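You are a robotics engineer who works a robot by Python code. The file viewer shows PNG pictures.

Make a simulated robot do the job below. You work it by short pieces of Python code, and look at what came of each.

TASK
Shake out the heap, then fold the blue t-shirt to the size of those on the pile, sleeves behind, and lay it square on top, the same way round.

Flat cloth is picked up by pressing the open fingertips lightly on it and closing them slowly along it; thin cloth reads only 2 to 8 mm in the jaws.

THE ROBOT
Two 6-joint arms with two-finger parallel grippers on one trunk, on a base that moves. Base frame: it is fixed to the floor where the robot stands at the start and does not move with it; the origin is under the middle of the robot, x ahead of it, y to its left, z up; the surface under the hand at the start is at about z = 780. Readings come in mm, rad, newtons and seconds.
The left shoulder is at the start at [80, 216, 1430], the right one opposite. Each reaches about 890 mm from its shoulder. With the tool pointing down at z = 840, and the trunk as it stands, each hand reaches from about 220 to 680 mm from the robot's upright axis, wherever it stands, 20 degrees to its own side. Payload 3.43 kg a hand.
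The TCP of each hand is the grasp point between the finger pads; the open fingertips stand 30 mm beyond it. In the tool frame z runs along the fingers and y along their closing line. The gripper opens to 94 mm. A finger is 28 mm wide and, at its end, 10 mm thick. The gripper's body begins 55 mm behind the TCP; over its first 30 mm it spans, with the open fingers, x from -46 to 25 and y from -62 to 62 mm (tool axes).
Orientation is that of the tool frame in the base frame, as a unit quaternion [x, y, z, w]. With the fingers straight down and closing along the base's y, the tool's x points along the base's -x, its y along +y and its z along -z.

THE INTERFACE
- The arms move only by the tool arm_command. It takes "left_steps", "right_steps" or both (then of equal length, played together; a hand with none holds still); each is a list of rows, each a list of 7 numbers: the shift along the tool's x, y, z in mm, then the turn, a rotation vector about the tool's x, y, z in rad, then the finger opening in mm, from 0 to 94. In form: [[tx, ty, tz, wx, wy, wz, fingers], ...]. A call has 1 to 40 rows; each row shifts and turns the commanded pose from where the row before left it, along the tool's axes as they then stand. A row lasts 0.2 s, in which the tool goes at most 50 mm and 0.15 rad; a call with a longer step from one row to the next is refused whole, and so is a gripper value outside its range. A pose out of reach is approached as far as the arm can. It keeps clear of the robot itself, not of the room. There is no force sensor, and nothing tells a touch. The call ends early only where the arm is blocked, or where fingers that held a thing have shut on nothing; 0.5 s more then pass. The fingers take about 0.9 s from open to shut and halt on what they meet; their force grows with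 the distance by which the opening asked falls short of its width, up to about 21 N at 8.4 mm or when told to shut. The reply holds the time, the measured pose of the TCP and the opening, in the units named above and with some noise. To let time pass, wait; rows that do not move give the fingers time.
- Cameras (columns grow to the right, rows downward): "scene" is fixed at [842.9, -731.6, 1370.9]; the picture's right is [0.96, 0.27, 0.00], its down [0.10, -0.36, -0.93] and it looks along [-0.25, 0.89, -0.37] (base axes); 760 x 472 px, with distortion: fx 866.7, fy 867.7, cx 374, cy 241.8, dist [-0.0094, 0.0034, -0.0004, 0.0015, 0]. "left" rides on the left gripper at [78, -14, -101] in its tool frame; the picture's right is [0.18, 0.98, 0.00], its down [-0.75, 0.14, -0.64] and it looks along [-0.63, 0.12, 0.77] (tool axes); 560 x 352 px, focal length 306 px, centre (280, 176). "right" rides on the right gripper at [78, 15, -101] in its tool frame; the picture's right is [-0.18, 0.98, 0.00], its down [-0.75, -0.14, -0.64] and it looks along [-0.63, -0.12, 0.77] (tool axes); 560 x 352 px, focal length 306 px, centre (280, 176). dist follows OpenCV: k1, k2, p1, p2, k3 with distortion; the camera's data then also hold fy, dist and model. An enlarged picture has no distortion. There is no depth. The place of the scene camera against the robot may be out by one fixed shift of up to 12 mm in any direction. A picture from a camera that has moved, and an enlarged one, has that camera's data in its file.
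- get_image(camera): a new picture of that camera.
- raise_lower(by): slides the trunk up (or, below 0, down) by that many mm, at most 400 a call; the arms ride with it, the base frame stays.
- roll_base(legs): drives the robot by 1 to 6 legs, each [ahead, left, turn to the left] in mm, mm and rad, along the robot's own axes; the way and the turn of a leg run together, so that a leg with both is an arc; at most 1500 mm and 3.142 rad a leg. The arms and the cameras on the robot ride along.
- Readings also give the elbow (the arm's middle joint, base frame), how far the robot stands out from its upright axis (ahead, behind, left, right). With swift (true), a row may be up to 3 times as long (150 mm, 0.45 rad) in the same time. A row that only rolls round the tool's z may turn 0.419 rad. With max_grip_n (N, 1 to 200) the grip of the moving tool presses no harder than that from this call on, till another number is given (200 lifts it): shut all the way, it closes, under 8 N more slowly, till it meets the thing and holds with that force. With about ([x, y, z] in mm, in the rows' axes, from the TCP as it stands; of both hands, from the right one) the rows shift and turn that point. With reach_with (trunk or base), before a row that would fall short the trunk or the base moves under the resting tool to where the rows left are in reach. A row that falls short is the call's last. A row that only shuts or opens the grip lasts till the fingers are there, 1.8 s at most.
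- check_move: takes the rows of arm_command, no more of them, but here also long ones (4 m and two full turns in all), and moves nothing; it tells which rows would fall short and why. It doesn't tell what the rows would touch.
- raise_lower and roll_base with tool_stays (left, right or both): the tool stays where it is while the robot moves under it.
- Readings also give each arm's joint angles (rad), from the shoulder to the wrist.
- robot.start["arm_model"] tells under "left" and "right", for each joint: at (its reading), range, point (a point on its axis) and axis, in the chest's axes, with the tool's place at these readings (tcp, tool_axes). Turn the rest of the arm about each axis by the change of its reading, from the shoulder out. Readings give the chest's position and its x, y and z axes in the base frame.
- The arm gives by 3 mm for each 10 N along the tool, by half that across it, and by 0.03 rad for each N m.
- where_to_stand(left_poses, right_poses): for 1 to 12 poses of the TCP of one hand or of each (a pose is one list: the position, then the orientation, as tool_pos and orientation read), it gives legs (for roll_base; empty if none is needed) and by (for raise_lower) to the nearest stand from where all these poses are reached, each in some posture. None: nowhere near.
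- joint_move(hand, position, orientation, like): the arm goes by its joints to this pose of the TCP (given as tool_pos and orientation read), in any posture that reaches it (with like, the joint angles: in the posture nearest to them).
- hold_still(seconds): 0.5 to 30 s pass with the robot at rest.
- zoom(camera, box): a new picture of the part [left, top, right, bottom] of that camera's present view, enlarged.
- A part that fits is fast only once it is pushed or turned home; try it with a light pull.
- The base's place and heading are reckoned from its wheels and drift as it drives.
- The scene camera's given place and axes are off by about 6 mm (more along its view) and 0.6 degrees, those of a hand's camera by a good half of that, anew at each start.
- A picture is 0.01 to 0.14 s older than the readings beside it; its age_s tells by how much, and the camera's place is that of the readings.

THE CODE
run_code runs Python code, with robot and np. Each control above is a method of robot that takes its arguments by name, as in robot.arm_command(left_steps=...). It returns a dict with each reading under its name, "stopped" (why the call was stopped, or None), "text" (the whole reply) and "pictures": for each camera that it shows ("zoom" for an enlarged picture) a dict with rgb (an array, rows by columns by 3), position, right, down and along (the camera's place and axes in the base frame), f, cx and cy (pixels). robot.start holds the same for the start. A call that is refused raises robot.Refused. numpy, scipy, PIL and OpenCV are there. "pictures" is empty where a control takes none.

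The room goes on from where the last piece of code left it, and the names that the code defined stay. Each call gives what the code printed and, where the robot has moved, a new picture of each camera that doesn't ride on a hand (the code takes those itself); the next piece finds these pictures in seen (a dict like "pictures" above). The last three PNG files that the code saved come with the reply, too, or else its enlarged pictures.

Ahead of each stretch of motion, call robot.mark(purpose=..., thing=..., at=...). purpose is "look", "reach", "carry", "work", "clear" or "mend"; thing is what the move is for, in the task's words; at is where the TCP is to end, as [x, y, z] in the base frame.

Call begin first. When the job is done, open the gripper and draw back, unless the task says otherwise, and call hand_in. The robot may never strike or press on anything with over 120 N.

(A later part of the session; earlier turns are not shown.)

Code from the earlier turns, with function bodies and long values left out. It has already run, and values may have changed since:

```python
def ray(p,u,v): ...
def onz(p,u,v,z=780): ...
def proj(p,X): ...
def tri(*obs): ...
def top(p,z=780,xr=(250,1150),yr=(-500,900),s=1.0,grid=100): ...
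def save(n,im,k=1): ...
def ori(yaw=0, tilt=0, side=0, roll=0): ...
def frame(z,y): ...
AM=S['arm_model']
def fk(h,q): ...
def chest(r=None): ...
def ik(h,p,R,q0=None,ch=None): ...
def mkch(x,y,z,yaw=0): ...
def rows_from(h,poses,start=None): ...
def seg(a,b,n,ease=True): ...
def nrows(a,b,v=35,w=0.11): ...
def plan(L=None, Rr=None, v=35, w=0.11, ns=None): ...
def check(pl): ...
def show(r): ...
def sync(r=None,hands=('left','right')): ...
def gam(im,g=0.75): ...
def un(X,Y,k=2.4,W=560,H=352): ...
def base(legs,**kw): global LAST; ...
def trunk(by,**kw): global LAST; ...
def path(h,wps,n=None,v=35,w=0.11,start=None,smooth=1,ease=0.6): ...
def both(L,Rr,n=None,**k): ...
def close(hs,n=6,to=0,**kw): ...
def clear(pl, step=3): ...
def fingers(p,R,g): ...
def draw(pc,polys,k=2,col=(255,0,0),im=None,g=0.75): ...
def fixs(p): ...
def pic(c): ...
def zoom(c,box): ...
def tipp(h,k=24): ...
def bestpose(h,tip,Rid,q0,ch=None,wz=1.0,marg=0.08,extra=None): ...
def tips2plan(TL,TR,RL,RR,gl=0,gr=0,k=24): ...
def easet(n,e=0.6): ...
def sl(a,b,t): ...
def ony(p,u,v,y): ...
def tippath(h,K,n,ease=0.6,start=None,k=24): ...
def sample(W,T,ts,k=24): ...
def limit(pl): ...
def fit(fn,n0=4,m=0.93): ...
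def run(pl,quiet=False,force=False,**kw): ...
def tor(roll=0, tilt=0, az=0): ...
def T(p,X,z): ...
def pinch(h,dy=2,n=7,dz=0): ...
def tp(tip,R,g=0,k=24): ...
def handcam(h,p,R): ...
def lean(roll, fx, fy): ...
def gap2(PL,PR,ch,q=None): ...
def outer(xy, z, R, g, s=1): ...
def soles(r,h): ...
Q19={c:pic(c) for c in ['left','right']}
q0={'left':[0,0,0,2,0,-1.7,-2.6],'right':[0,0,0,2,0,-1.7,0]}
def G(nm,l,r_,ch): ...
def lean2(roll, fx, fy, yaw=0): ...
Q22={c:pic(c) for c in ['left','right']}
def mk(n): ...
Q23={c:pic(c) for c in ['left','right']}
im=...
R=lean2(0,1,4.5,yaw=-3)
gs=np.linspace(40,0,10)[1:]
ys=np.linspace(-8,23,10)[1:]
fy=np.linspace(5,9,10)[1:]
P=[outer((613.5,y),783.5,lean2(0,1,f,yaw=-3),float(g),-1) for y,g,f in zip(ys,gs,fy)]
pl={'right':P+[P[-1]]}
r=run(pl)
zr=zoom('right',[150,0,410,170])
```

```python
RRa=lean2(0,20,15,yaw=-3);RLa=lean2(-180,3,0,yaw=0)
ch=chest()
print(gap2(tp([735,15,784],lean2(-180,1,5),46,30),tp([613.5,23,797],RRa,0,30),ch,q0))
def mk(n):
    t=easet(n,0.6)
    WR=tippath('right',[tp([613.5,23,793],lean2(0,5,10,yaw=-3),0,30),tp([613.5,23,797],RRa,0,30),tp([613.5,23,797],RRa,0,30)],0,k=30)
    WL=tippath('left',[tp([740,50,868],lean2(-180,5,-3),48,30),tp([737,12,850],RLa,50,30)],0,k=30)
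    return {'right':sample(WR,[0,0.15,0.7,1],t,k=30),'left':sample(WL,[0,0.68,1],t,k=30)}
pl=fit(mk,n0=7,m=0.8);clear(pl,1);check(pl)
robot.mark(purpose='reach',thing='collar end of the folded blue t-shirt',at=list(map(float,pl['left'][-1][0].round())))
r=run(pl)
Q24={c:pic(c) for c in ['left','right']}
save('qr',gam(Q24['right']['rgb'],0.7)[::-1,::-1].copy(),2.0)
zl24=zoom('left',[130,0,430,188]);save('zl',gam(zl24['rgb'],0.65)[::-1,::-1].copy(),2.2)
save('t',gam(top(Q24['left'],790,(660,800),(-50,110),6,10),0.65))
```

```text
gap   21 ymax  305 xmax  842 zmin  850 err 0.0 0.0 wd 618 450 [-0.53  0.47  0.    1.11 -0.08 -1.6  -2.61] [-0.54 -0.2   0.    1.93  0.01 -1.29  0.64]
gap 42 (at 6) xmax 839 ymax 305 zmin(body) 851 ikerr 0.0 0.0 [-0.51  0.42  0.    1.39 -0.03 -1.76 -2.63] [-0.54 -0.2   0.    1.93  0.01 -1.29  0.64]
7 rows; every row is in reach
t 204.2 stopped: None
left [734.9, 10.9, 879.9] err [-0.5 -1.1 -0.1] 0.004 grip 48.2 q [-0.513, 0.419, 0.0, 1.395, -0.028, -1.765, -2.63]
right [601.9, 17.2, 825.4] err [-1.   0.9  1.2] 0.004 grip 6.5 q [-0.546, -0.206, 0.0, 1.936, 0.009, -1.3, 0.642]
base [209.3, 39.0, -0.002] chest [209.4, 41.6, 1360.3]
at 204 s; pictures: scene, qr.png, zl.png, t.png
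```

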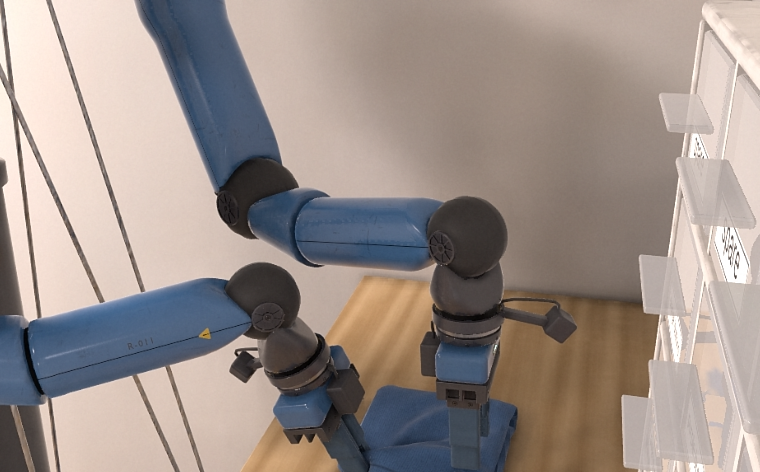

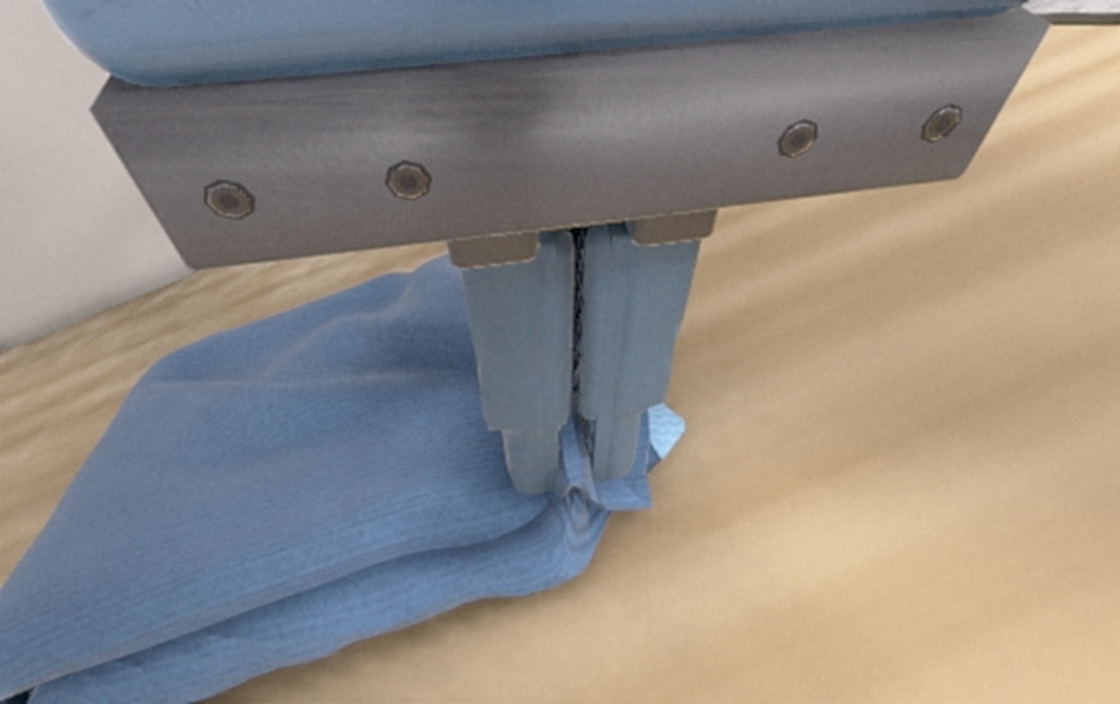

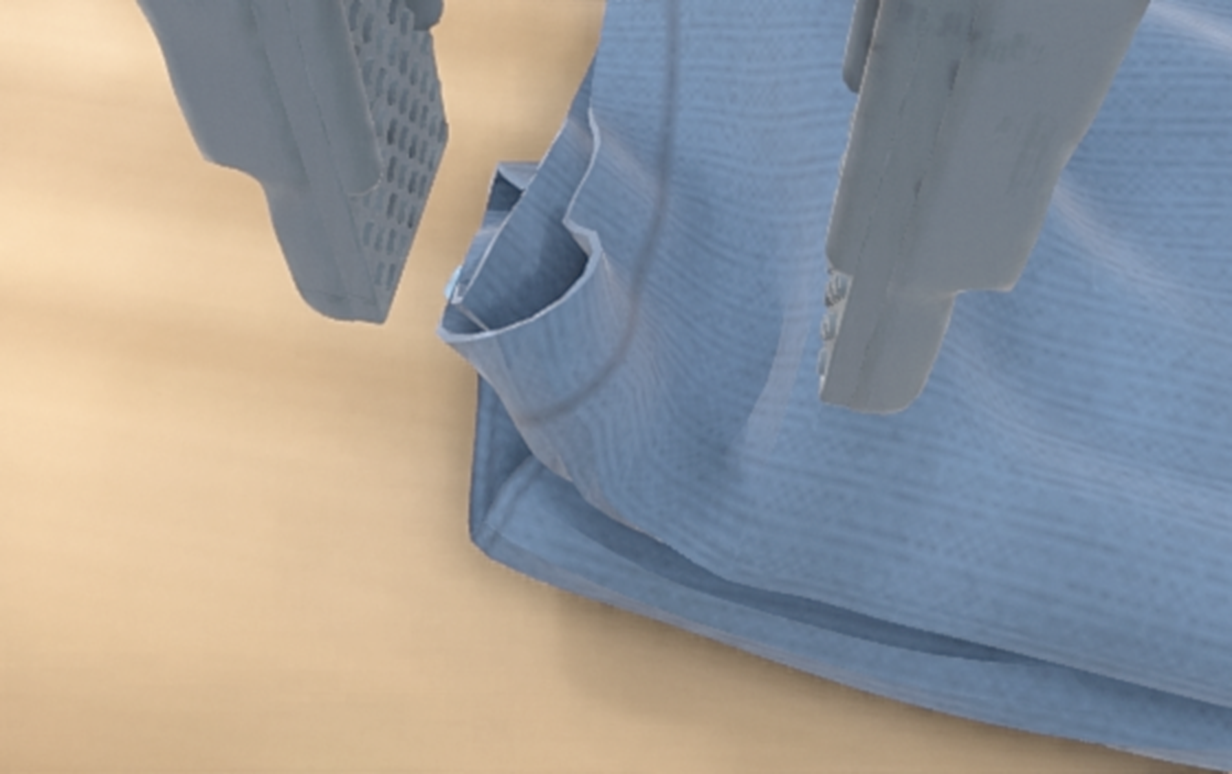

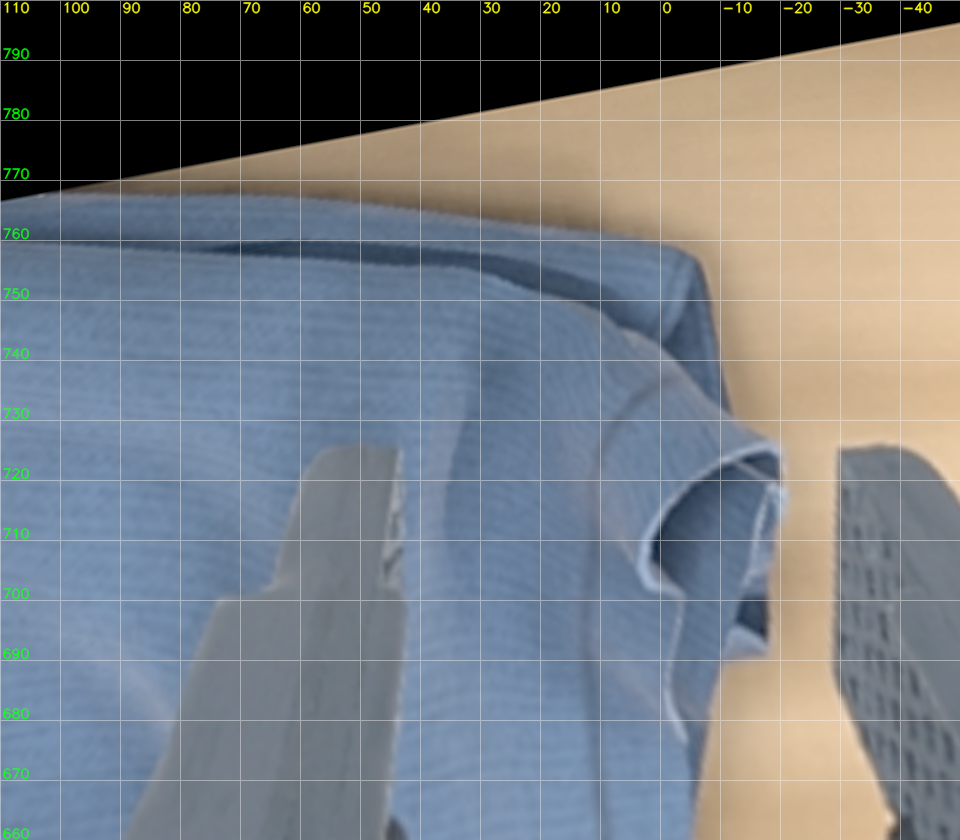

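```python
ch=chest()
for rf in [(20,15),(28,22),(32,25),(25,30)]:
    print(rf,gap2(outer((733,-6),780,lean2(-180,1,8),44,1),tp([613.5,23,799],lean2(0,*rf,yaw=-3),0,30),ch,q0))
    print(rf,gap2(outer((733,25),780,lean2(-180,1,15),10,1),tp([613.5,23,799],lean2(0,*rf,yaw=-3),0,30),ch,q0))
```

```text
(20, 15) gap   14 ymax  305 xmax  840 zmin  847 err 0.0 0.0 wd 622 448 [-0.55  0.48  0.    1.08 -0.13 -1.62 -2.59] [-0.54 -0.21  0.    1.94  0.01 -1.3   0.64]
(20, 15) gap    7 ymax  305 xmax  840 zmin  839 err 0.0 0.0 wd 632 448 [-0.58  0.51  0.    1.01 -0.23 -1.65 -2.57] [-0.54 -0.21  0.    1.94  0.01 -1.3   0.64]
(28, 22) gap   45 ymax  305 xmax  840 zmin  841 err 0.0 0.0 wd 622 443 [-0.55  0.48  0.    1.08 -0.13 -1.62 -2.59] [-0.54 -0.31  0.    1.95  0.02 -1.04  0.68]
(28, 22) gap   38 ymax  305 xmax  840 zmin  839 err 0.0 0.0 wd 632 443 [-0.58  0.51  0.    1.01 -0.23 -1.65 -2.57] [-0.54 -0.31  0.    1.95  0.02 -1.04  0.68]
(32, 25) gap   54 ymax  305 xmax  840 zmin  835 err 0.0 0.0 wd 622 445 [-0.55  0.48  0.    1.08 -0.13 -1.62 -2.59] [-0.55 -0.35  0.    1.95 -0.   -0.91  0.73]
(32, 25) gap   51 ymax  305 xmax  840 zmin  835 err 0.0 0.0 wd 632 445 [-0.58  0.51  0.    1.01 -0.23 -1.65 -2.57] [-0.55 -0.35  0.    1.95 -0.   -0.91  0.73]
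(25, 30) gap   52 ymax  305 xmax  840 zmin  832 err 0.0 0.0 wd 622 447 [-0.55  0.48  0.    1.08 -0.13 -1.62 -2.59] [-0.41 -0.32  0.    1.94  0.26 -1.    0.51]
(25, 30) gap   48 ymax  305 xmax  840 zmin  832 err 0.0 0.0 wd 632 447 [-0.58  0.51  0.    1.01 -0.23 -1.65 -2.57] [-0.41 -0.32  0.    1.94  0.26 -1.    0.51]
at 204 s; pictures: none, as the robot has not moved
```

```python
R=lean2(-180,1,8)
def mk(n):
    t=easet(n,0.7)
    WL=tippath('left',[outer((735,-18),822,lean2(-180,2,4),52,1),outer((734,-16),801,lean2(-180,1,7),50,1),outer((733,-7),792,R,45,1),outer((733,-6),779.8,R,44,1)],0,k=30)
    WR=tippath('right',[tp([613.5,23,799],lean2(0,27,21,yaw=-3),0,30)]*2,0,k=30)
    return {'left':sample(WL,[0,0.33,0.6,0.8,1],t,k=30),'right':sample(WR,[0,0.6,1],t,k=30)}
pl=mk(9);print(limit(pl));clear(pl,1);check(pl)
robot.mark(purpose='reach',thing='collar end of the folded blue t-shirt',at=list(map(float,pl['left'][-1][0].round())))
r=run(pl);soles(r,'left')
zl=zoom('left',[130,0,430,188]);save('zl',gam(zl['rgb'],0.65)[::-1,::-1].copy(),2.2)
save('qr',gam(pic('right')['rgb'],0.7)[::-1,::-1].copy(),2.0)
```

```text
0.2768502857905924
gap 41 (at 8) xmax 841 ymax 305 zmin(body) 843 ikerr 0.0 0.0 [-0.55  0.48  0.    1.08 -0.13 -1.62 -2.59] [-0.54 -0.29  0.    1.95  0.01 -1.07  0.68]
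9 rows; every row is in reach
t 206.7 stopped: None
left [732.3, 11.0, 817.2] err [-0.2 -0.6  3.9] 0.008 grip 44.5 q [-0.553, 0.478, 0.0, 1.096, -0.12, -1.63, -2.592]
right [598.2, 15.5, 825.1] err [-1.2  1.4  1.1] 0.004 grip 6.3 q [-0.548, -0.295, 0.0, 1.958, 0.007, -1.075, 0.689]
base [209.3, 39.0, -0.002] chest [208.5, 41.9, 1360.4]
left +y sole [732.8 -11.1 784. ] -y sole [732.8  41.  790.9]
at 207 s; pictures: scene, zl.png, qr.png
```

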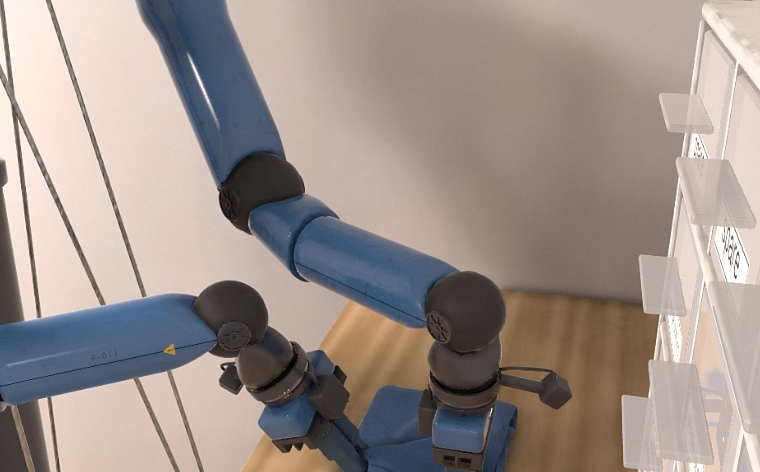

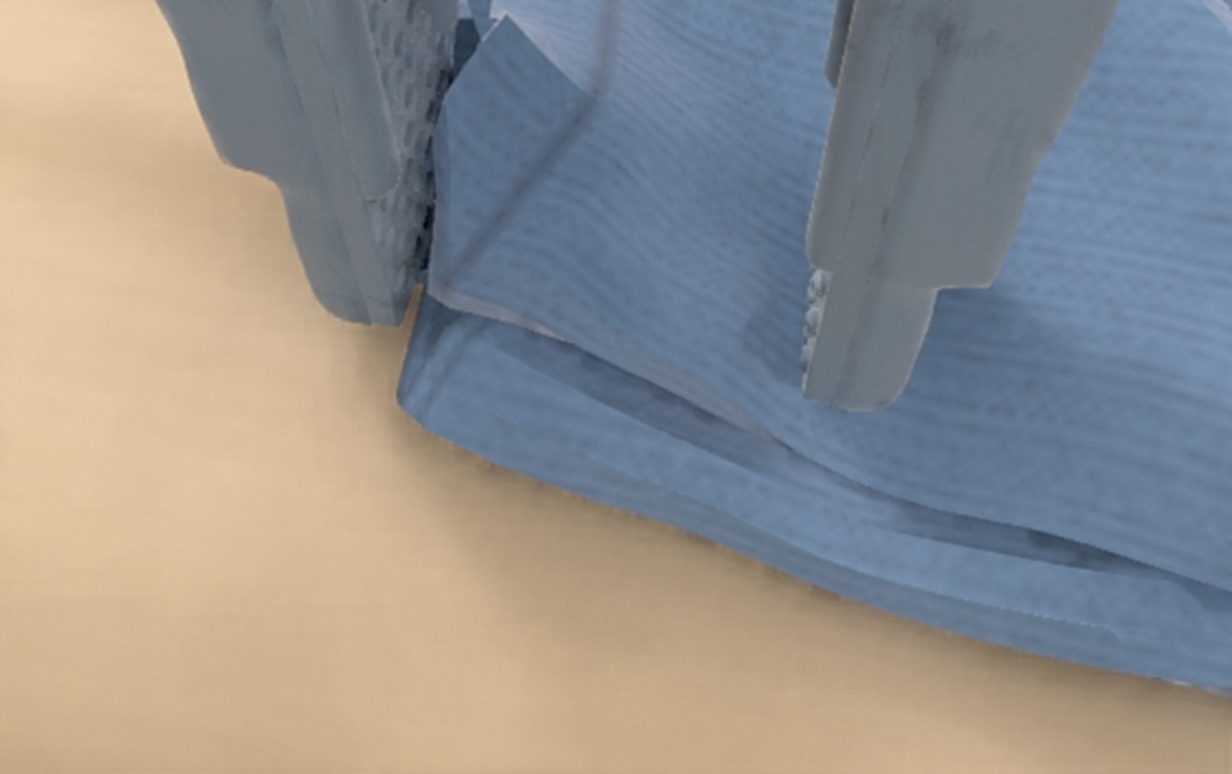

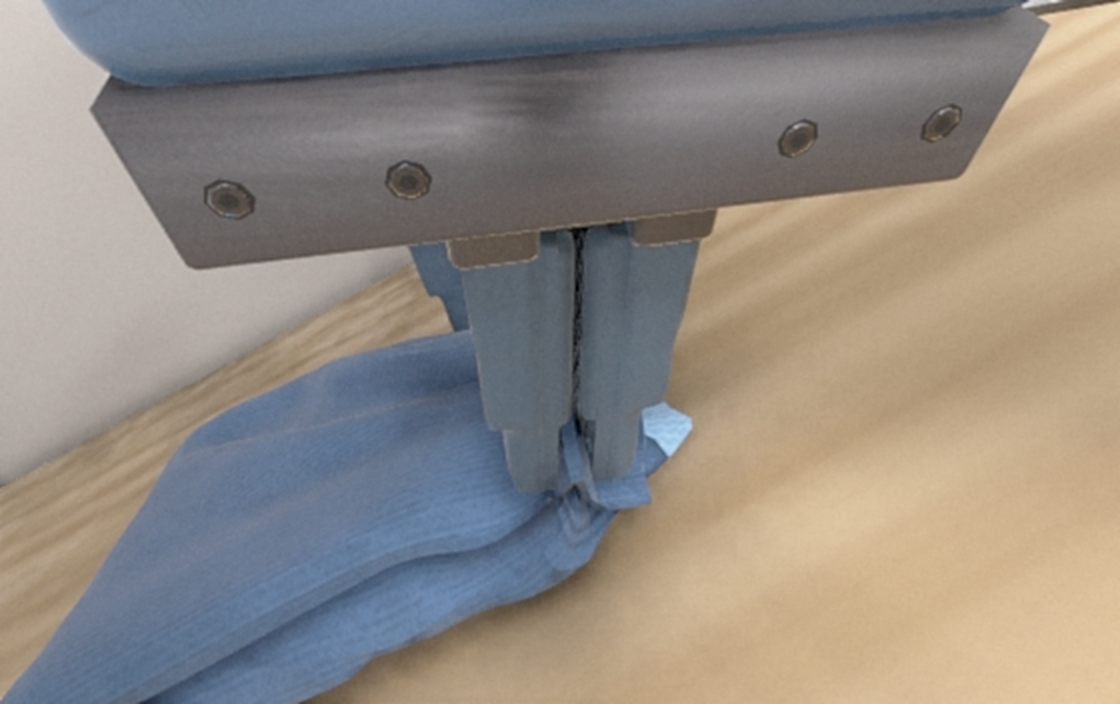

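```python
P=[outer((733,y),779.8,lean2(-180,0.5,f),g,1) for y,g,f in [(-4.5,41,10),(-2,38,11.5),(1,35,12.5)]]
pl={'left':P};check(pl)
robot.mark(purpose='work',thing='pinch the collar end of the blue t-shirt',at=[733,20,812])
r=run(pl);soles(r,'left')
zl=zoom('left',[130,0,430,188]);save('zl',gam(zl['rgb'],0.65)[::-1,::-1].copy(),2.2)
```

```text
3 rows; every row is in reach
t 207.9 stopped: None
left [732.6, 9.3, 817.6] err [-0.1 -2.3  3.6] 0.01 grip 34.7 q [-0.579, 0.517, 0.0, 1.026, -0.18, -1.649, -2.56]
right [598.1, 14.5, 825.4] err [-1.3  0.4  1.4] 0.003 grip 6.3 q [-0.546, -0.297, 0.0, 1.962, 0.007, -1.075, 0.686]
base [209.3, 39.0, -0.002] chest [208.9, 41.7, 1360.3]
left +y sole [733.   -5.4 783.8] -y sole [732.8  36.4 792.7]
at 208 s; pictures: scene, zl.png
```

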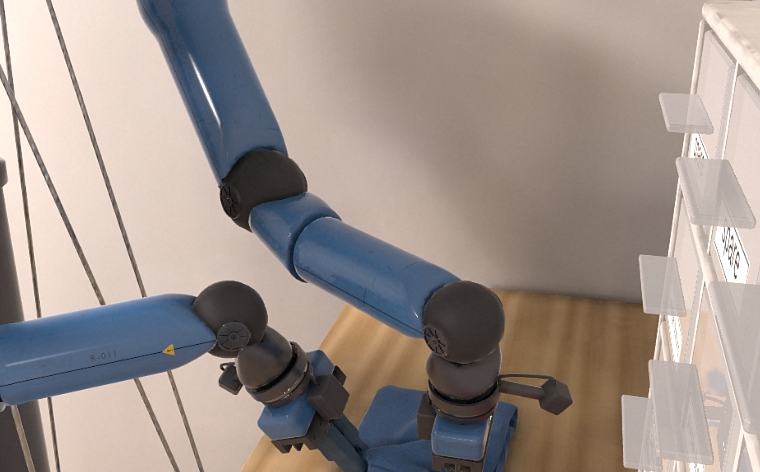

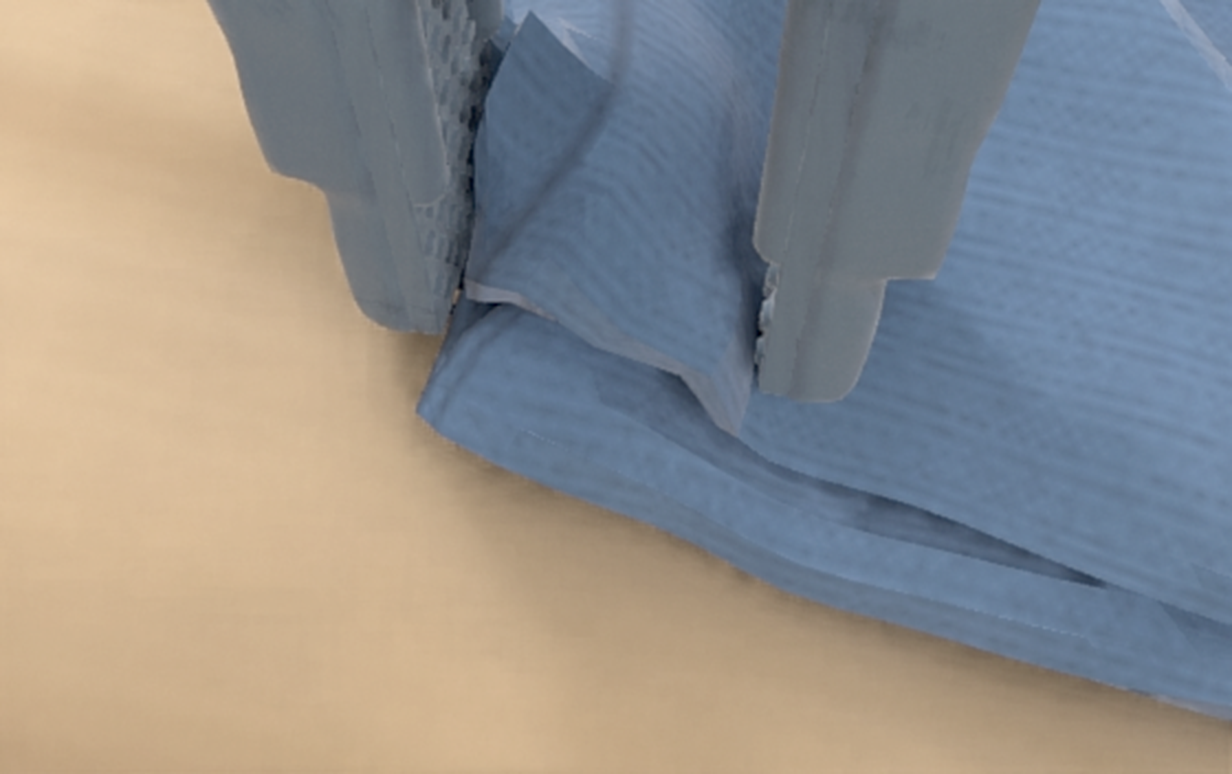

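```python
gs=np.linspace(33,0,8)[1:];ys=np.linspace(1,25,8)[1:];fy=np.linspace(11.5,15,8)[1:]
P=[outer((733,y),781,lean2(-180,0.5,f),float(g),1) for y,g,f in zip(ys,gs,fy)]
pl={'left':P+[P[-1]]};check(pl)
robot.mark(purpose='work',thing='pinch the collar end of the blue t-shirt',at=list(map(float,P[-1][0].round())))
r=run(pl);soles(r,'left')
zl=zoom('left',[130,0,430,188]);save('zl',gam(zl['rgb'],0.65)[::-1,::-1].copy(),2.2)
save('qr',gam(pic('right')['rgb'],0.7)[::-1,::-1].copy(),2.0)
```

```text
8 rows; every row is in reach
t 209.8 stopped: None
left [733.2, 14.3, 816.6] err [ 0.5 -2.9  5.3] 0.005 grip 9.2 q [-0.585, 0.536, 0.0, 0.984, -0.218, -1.658, -2.555]
right [597.7, 14.4, 825.5] err [-1.7  0.3  1.5] 0.004 grip 6.3 q [-0.546, -0.297, 0.0, 1.962, 0.007, -1.075, 0.686]
base [209.3, 39.0, -0.002] chest [208.1, 41.5, 1360.4]
left +y sole [733.4  13.7 785.4] -y sole [733.3  30.3 789.8]
at 210 s; pictures: scene, zl.png, qr.png
```

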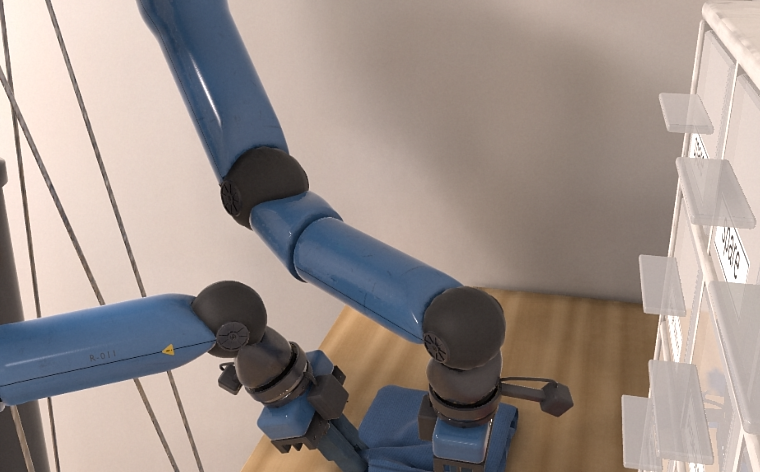

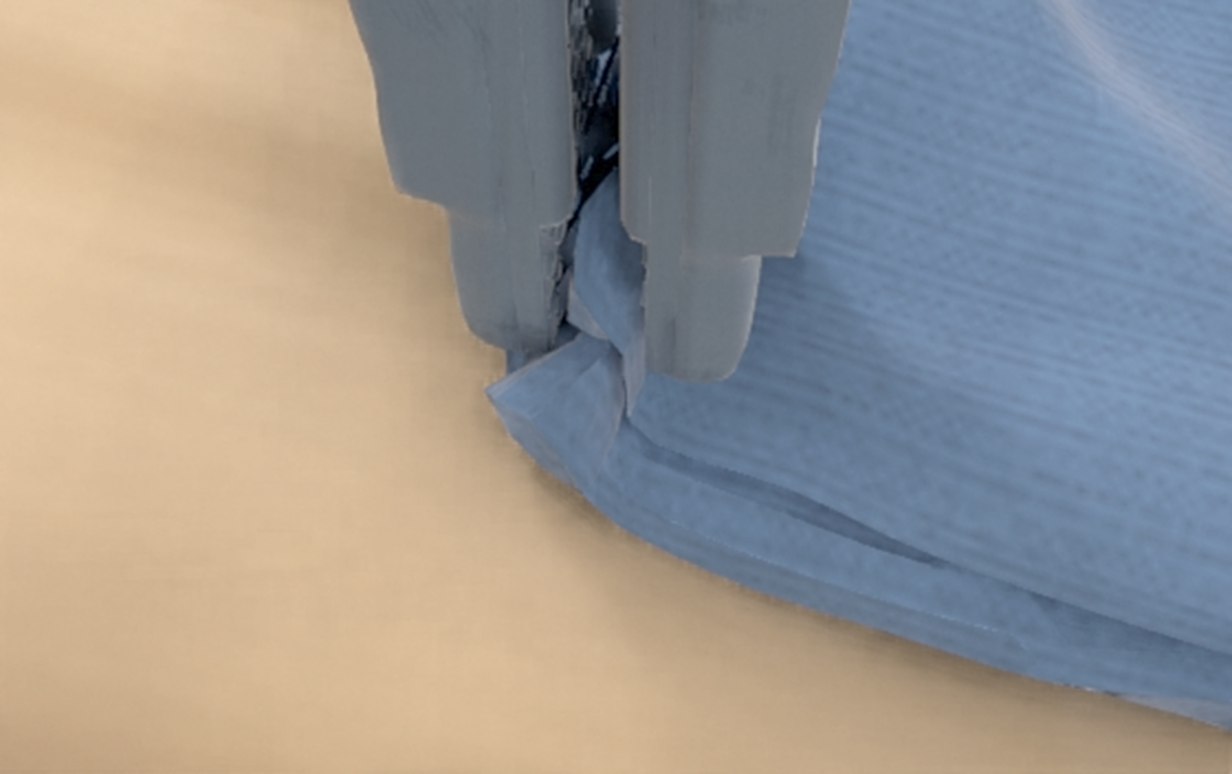

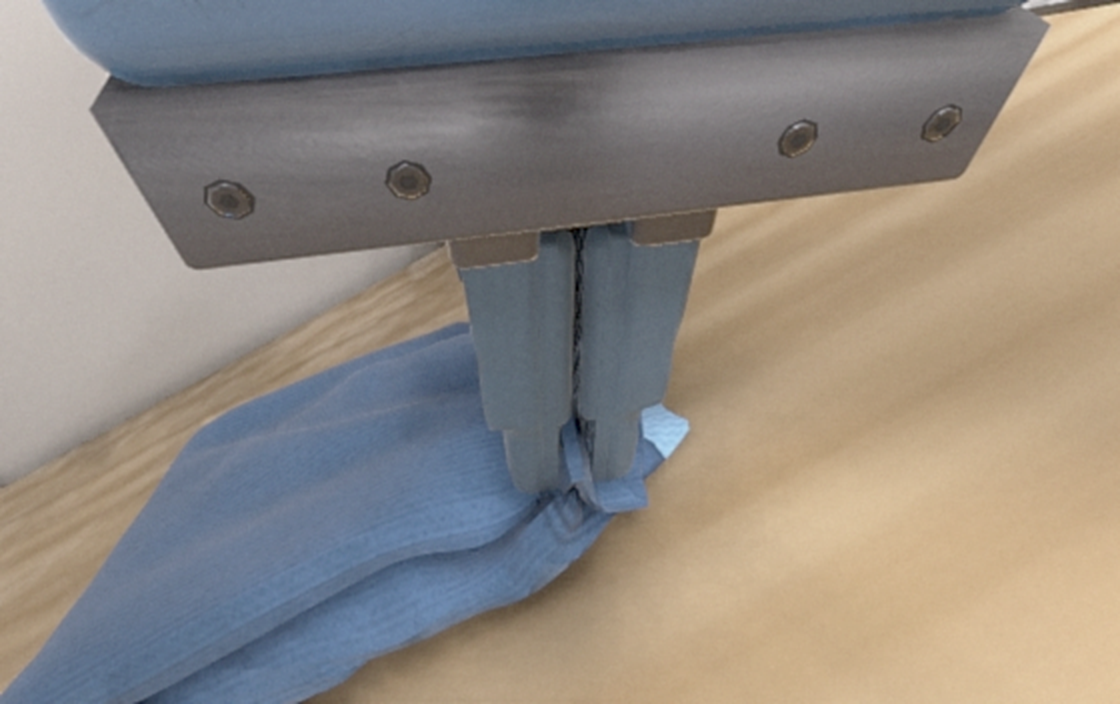

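```python
ims=[]
for p in [Q22['left'],Q19['left'],Q19['right'],Q23['left']]:
    ims.append(gam(top(p,826,(780,1040),(-220,60),2.1,20),0.8))
save('t',np.vstack([np.hstack(ims[:2]),np.hstack(ims[2:])]))
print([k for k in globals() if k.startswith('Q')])
```

```text
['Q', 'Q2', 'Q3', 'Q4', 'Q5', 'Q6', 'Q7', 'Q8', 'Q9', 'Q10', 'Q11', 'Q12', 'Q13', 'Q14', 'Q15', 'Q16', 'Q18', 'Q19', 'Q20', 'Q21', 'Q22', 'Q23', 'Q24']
at 210 s; pictures: t.png
```

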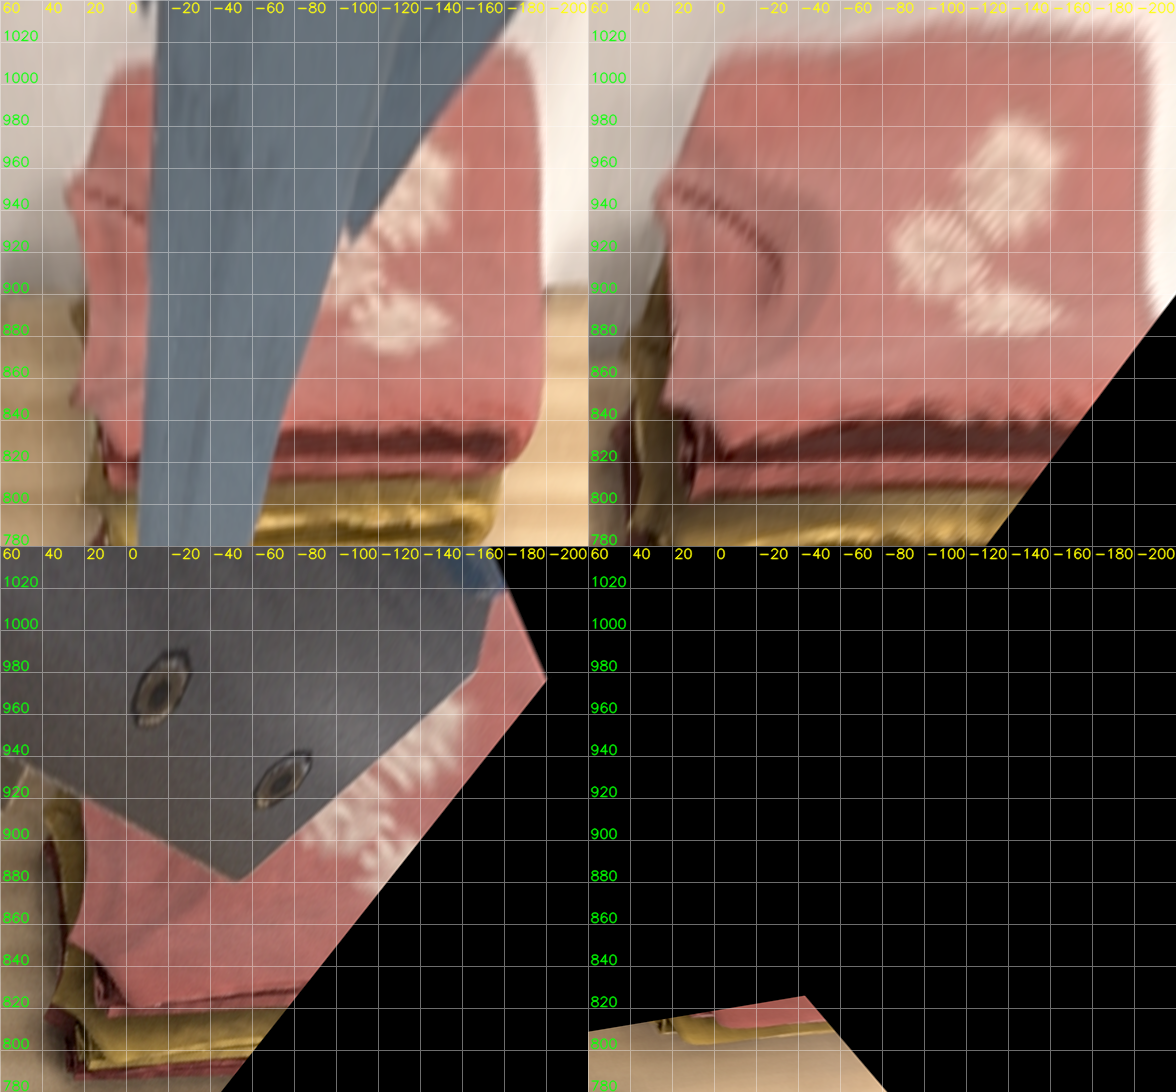

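```python
from scipy.optimize import minimize
RG=np.array(AM['left']['range'])
def body(h,p,R,g,ch,q):
    qq,er,pts=ik(h,p,R,q,ch);sg=1 if h=='right' else -1
    cam=p+R.apply([88,15*sg,-112]);c_=[pts[1],pts[3],pts[4],pts[5],p+R.apply([0,0,-60])]
    X=[(a*(1-t)+b*t,48) for a,b in zip(c_,c_[1:]) for t in np.linspace(0,1,7)][:-3]
    X+=[(p+R.apply([-10,y,-70]),30) for y in(-38,0,38)]+[(p+R.apply([-35,0,-100]),25),(cam,24),(cam*.5+.5*(p+R.apply([0,0,-135])),12)]
    X+=[(p+R.apply([0,s*(g/2+7),zz]),14) for s in(-1,1) for zz in(-40,-15,16)]
    return qq,er,np.array([x[0] for x in X]),np.array([x[1] for x in X]),np.linalg.norm(pts[5]-pts[1])
def table_(h,tip,ch,FX,FY):
    o={};q=q0[h]
    for fx in FX:
        for fy in FY:
            p,R,g=tp(tip,lean2(-180 if h=='left' else 0,fx,fy),8,30);qq,er,A,ra,wd=body(h,p,R,g,ch,q0[h])
            ok=er<0.5 and abs(qq[5])<1.93 and abs(qq[6])<2.93 and qq[3]<2.47 and wd<672 and (A[:-6,0]+ra[:-6]).max()<996
            if ok:o[(fx,fy)]=(A,ra)
    return o
def best(c,f0,ch,gmin=16):
    c=np.array(c,float);TL=table_('left',c+[60,0,0],ch,range(0,56,5),range(-35,21,7));TR=table_('right',c-[60,0,0],ch,range(10,61,5),range(-14,43,7));o=[]
    for kl,(A,ra) in TL.items():
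        for kr,(B,rb) in TR.items():
            gp=(np.linalg.norm(A[:,None]-B[None],axis=2)-ra[:,None]-rb[None]).min()
            if gp>gmin:o.append((kl[0]**2+kr[0]**2+0.4*((kl[1]-f0)**2+(kr[1]-f0)**2),kl,kr,round(gp)))
    o.sort();print(c,[x[1:] for x in o[:4]])
ch=chest()
import time;t0=time.time()
for c,f0 in [((675,30,880),10),((685,25,950),5),((715,0,1000),0),((790,-65,1018),0),((914,-197,1005),0),((910,-110,950),-15),((906,-35,855),-15)]: best(c,f0,ch)
print(time.time()-t0)
```

```text
[675.  30. 880.] [((0, 0), (10, 21), 25), ((5, 0), (10, 21), 23), ((0, -7), (10, 14), 28), ((0, 7), (10, 28), 23)]
[685.  25. 950.] [((10, -7), (10, 21), 17), ((10, -14), (10, 21), 22), ((10, -7), (10, 28), 22), ((10, -7), (15, 21), 17)]
[ 715.    0. 1000.] [((10, -21), (20, 21), 43), ((15, -14), (20, 21), 26), ((5, -28), (20, 21), 60), ((15, -21), (20, 21), 33)]
[ 790.  -65. 1018.] [((0, 0), (20, 28), 49), ((0, -7), (20, 28), 58), ((0, 7), (20, 28), 46), ((5, 0), (20, 28), 38)]
[ 914. -197. 1005.] [((45, -35), (20, 42), 16), ((45, -35), (25, 42), 16), ((45, -35), (30, 42), 17), ((45, -35), (35, 42), 17)]
[ 910. -110.  950.] [((35, -35), (15, 28), 18), ((35, -28), (15, 35), 18), ((35, -35), (20, 28), 25), ((35, -35), (25, 21), 18)]
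[906. -35. 855.] [((35, -35), (15, 28), 18), ((35, -28), (15, 35), 18), ((35, -35), (20, 28), 25), ((35, -35), (25, 21), 18)]
18.225436210632324
at 210 s; pictures: none, as the robot has not moved
```

```python
def body(h,p,R,g,ch,q):
    qq,er,pts=ik(h,p,R,q,ch);sg=1 if h=='right' else -1
    cam=p+R.apply([88,15*sg,-112]);c_=[pts[1],pts[3],pts[4],pts[5]]
    X=[(a*(1-t)+b*t,48) for a,b in zip(c_,c_[1:]) for t in np.linspace(0,1,7)]
    X+=[(p+R.apply([0,0,-z]),40) for z in (135,160,185,210)]
    X+=[(p+R.apply([x,y,-z]),16) for y in(-48,-24,0,24,48) for z in(69,100) for x in (-11,11)]+[(p+R.apply([-32,y,-z]),16) for y in(-6,6) for z in(69,100)]+[(cam,24),(cam*.5+.5*(p+R.apply([0,0,-135])),12)]
    X+=[(p+R.apply([0,s*(g/2+7),zz]),14) for s in(-1,1) for zz in(-40,-15,16)]
    return qq,er,np.array([x[0] for x in X]),np.array([x[1] for x in X]),np.linalg.norm(pts[5]-pts[1])
def table_(h,tip,ch,FX,FY,wmax=677):
    o={}
    for fx in FX:
        for fy in FY:
            p,R,g=tp(tip,lean2(-180 if h=='left' else 0,fx,fy),8,30);qq,er,A,ra,wd=body(h,p,R,g,ch,q0[h])
            ok=er<0.5 and abs(qq[5])<1.93 and abs(qq[6])<2.93 and qq[3]<2.47 and wd<wmax and (A[:-6,0]+ra[:-6]).max()<998
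            if ok:o[(fx,fy)]=(A,ra)
    return o
def best(c,f0,ch,gmin=14,LX=range(25,52,3),LY=range(-40,1,5)):
    c=np.array(c,float);TL=table_('left',c+[60,0,0],ch,LX,LY);TR=table_('right',c-[60,0,0],ch,range(20,61,4),range(-14,36,7));o=[]
    for kl,(A,ra) in TL.items():
        for kr,(B,rb) in TR.items():
            gp=(np.linalg.norm(A[:,None]-B[None],axis=2)-ra[:,None]-rb[None]).min()
            if gp>gmin:o.append((kl[0]**2+kr[0]**2+1.0*((kl[1]-f0)**2+(kr[1]-f0)**2),kl,kr,round(gp)))
    o.sort();print(c,[x[1:] for x in o[:6]])
for c,f0 in [((914,-197,1003),0),((910,-110,950),-15),((906,-35,855),-15)]: best(c,f0,ch)
```

```text
[ 914. -197. 1003.] [((37, -35), (24, 14), 17), ((37, -35), (28, 7), 14), ((37, -35), (20, 21), 23), ((37, -40), (20, 14), 20), ((37, -35), (28, 14), 21), ((37, -40), (24, 7), 14)]
[ 910. -110.  950.] [((31, -30), (24, -7), 15), ((31, -25), (24, 0), 16), ((31, -30), (24, 0), 18), ((31, -20), (28, 0), 17), ((31, -35), (24, -7), 18), ((31, -30), (28, -7), 19)]
[906. -35. 855.] [((31, -25), (24, 0), 16), ((31, -30), (24, 0), 18), ((31, -30), (20, 7), 15), ((31, -25), (28, 0), 22), ((31, -25), (24, 7), 19), ((31, -30), (28, 0), 25)]
at 210 s; pictures: none, as the robot has not moved
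```

```python
def two(KK,n,ease=0.7,sp=120):
    KL=[];KR=[];T=[0];pr=(tipp('left',30)+tipp('right',30))/2
    for c,l,r_,*rest in KK:
        c=np.array(c,float);d=np.array(rest[0],float) if rest else np.array([sp/2,0,0])
        KL.append(tp(c+d,lean2(-180,*l),0,30));KR.append(tp(c-d,lean2(0,*r_),0,30))
        T.append(T[-1]+np.linalg.norm(c-pr)+5);pr=c
    T=np.array(T)/T[-1];t=easet(n,ease)
    return {'left':sample(tippath('left',KL,0,k=30),T,t,k=30),'right':sample(tippath('right',KR,0,k=30),T,t,k=30)}
def clear2(pl,step=2):
    n=len(pl['left']);q=dict(q0);o=[];ch=chest()
    for i in list(range(0,n,step))+[n-1]:
        B={}
        for h in q:
            p,R,g=pl[h][i];B[h]=body(h,p,R,max(g,8),ch,q[h]);q[h]=B[h][0]
        A,ra=B['left'][2:4];C,rc=B['right'][2:4]
        o.append([(np.linalg.norm(A[:,None]-C[None],axis=2)-ra[:,None]-rc[None]).min(),(A[:,0]+ra).max(),(C[:,1]-rc).min(),B['left'][1],B['right'][1],B['left'][4]])
    o=np.array(o);print('gaps',o[:,0].round(),'xmax %.0f ymin %.0f err %.1f %.1f wdL %.0f'%(o[:,1].max(),o[:,2].min(),o[:,3].max(),o[:,4].max(),o[:,5].max()))
pl=two([((673.3,28,815),(1,11),(25,22),(60,0,-3)),((675,34,880),(4,2),(23,22)),((682,28,945),(12,-10),(25,21)),((695,15,985),(16,-16),(27,21))],14)
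print(limit(pl));clear2(pl);check(pl)
robot.mark(purpose='carry',thing='folded blue t-shirt',at=[755,22,1013])
r=run(pl)
Q25={c:pic(c) for c in ['left','right']}
save('qr',gam(Q25['right']['rgb'],0.7)[::-1,::-1].copy(),2.0)
save('ql',gam(Q25['left']['rgb'],0.7)[::-1,::-1].copy(),2.0)
z25=zoom('scene',[260,230,650,472]);save('zs',gam(z25['rgb'],0.65),1.5)
```

```text
0.5178305193275913
gaps [35. 31. 22. 18. 23. 31. 34. 34.] xmax 844 ymin -256 err 0.0 0.0 wdL 630
14 rows; every row is in reach
t 213.0 stopped: None
left [746.8, 22.5, 1012.5] err [ 0.1 -0.4 -0.2] 0.004 grip 8.3 q [-0.419, 0.368, 0.0, 1.864, 0.136, -1.857, -2.613]
right [621.0, 5.9, 1011.0] err [-0.4  0.5  1. ] 0.005 grip 6.1 q [-0.45, -0.087, 0.0, 2.395, 0.093, -1.728, 0.579]
base [209.3, 39.0, -0.002] chest [209.6, 41.7, 1360.3]
at 214 s; pictures: scene, qr.png, ql.png, zs.png
```

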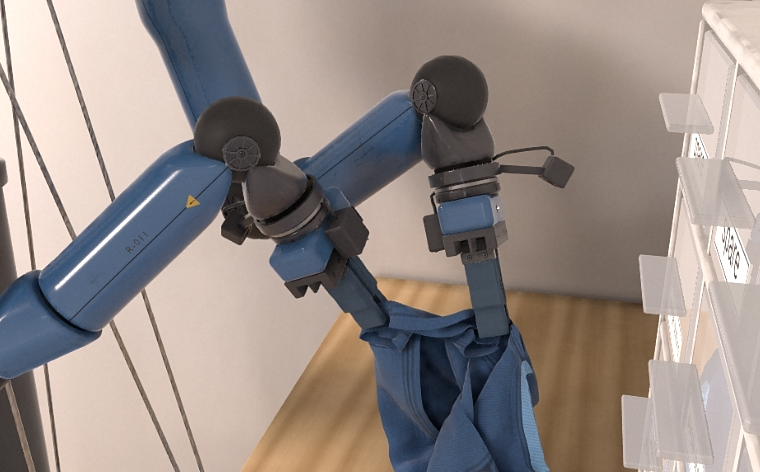

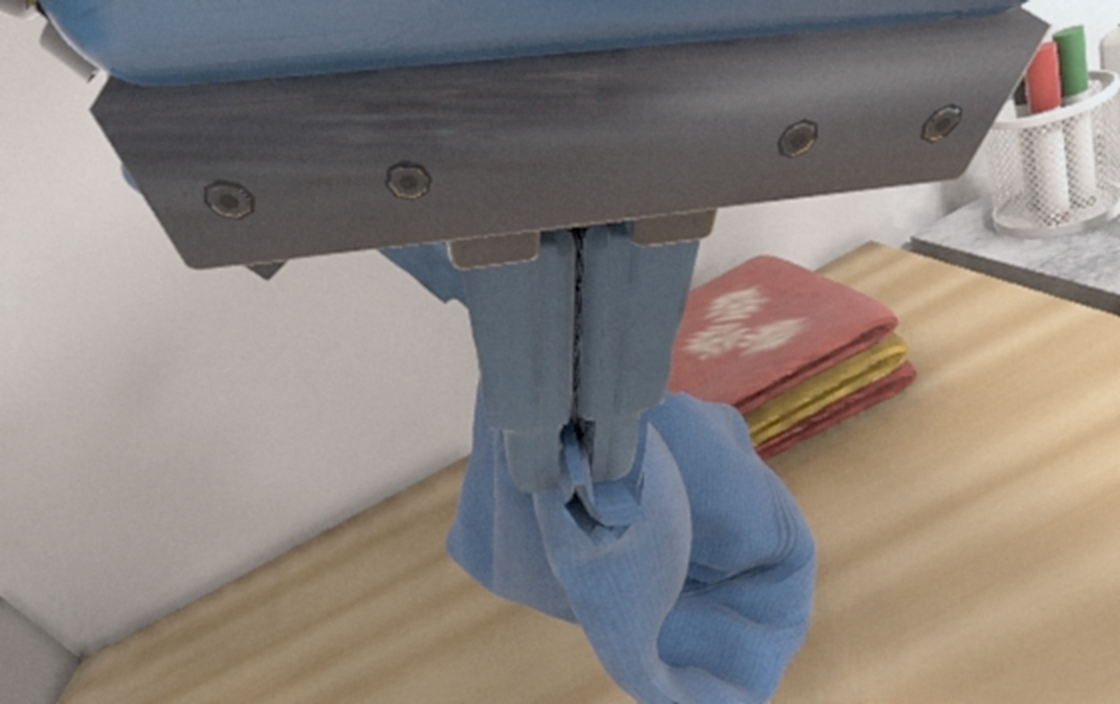

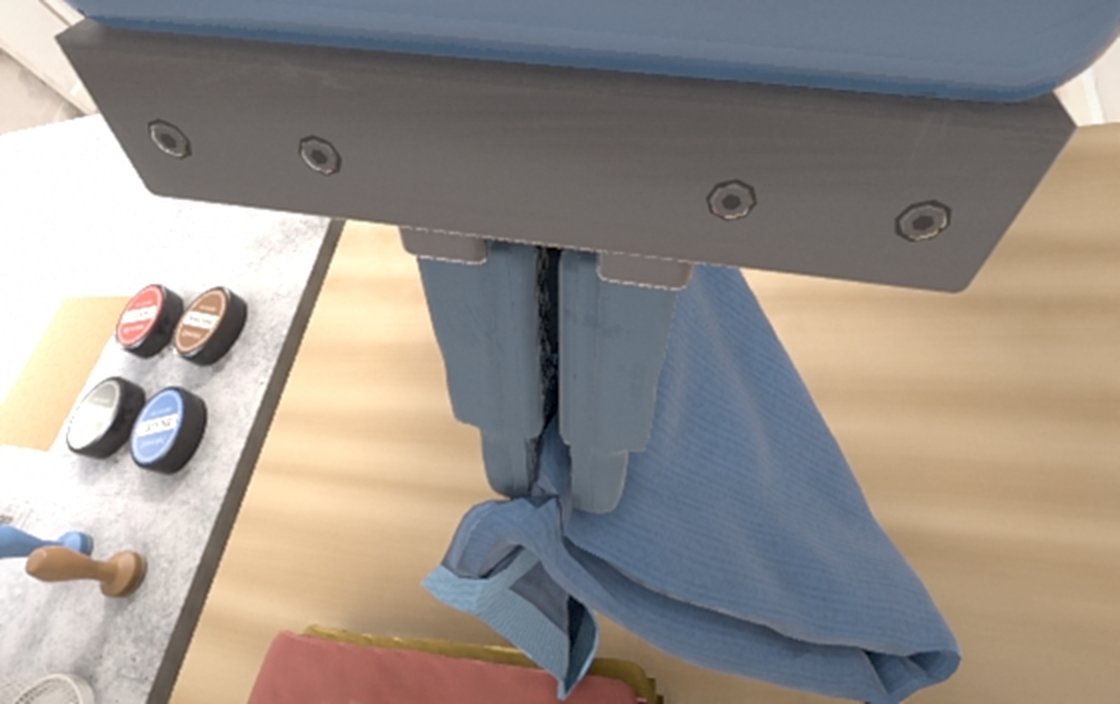

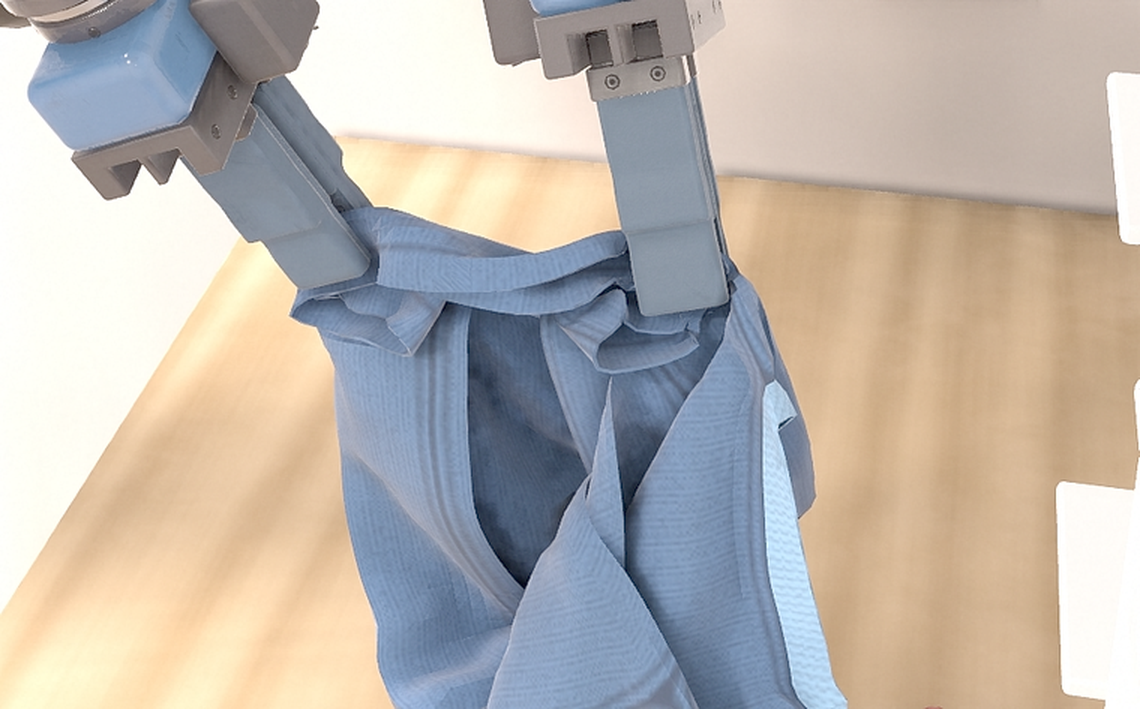

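```python
zr=zoom('right',[90,0,390,188]);save('zr',gam(zr['rgb'],0.7)[::-1,::-1].copy(),2.2)
zl=zoom('left',[60,0,380,200]);save('zl',gam(zl['rgb'],0.7)[::-1,::-1].copy(),2.2)
zs=zoom('scene',[330,290,620,472]);save('zs',gam(zs['rgb'],0.6),1.6)
a,b,s=Q25['left'],Q25['right'],z25
print('fold far corner',tri((a,*un(955,660,2.0)),(b,*un(447,545,2.0)),(s,815/1.5,500/1.5)))
print('far neck tip',tri((a,*un(422,582,2.0)),(s,772/1.5,382/1.5)))
for p in (a,b):print(np.round(p['position']))
```

```text
fold far corner (array([788.58927099, 118.9700284 , 857.15391815]), [7.950932824766634, 4.355911746505552, 6.664613171700938])
far neck tip (array([787.66099485, -18.55721526, 976.77816968]), [2.7783600350205107, 2.7783600350201896])
[ 792.   71. 1123.]
[ 505.    0. 1067.]
at 214 s; pictures: zr.png, zl.png, zs.png
```

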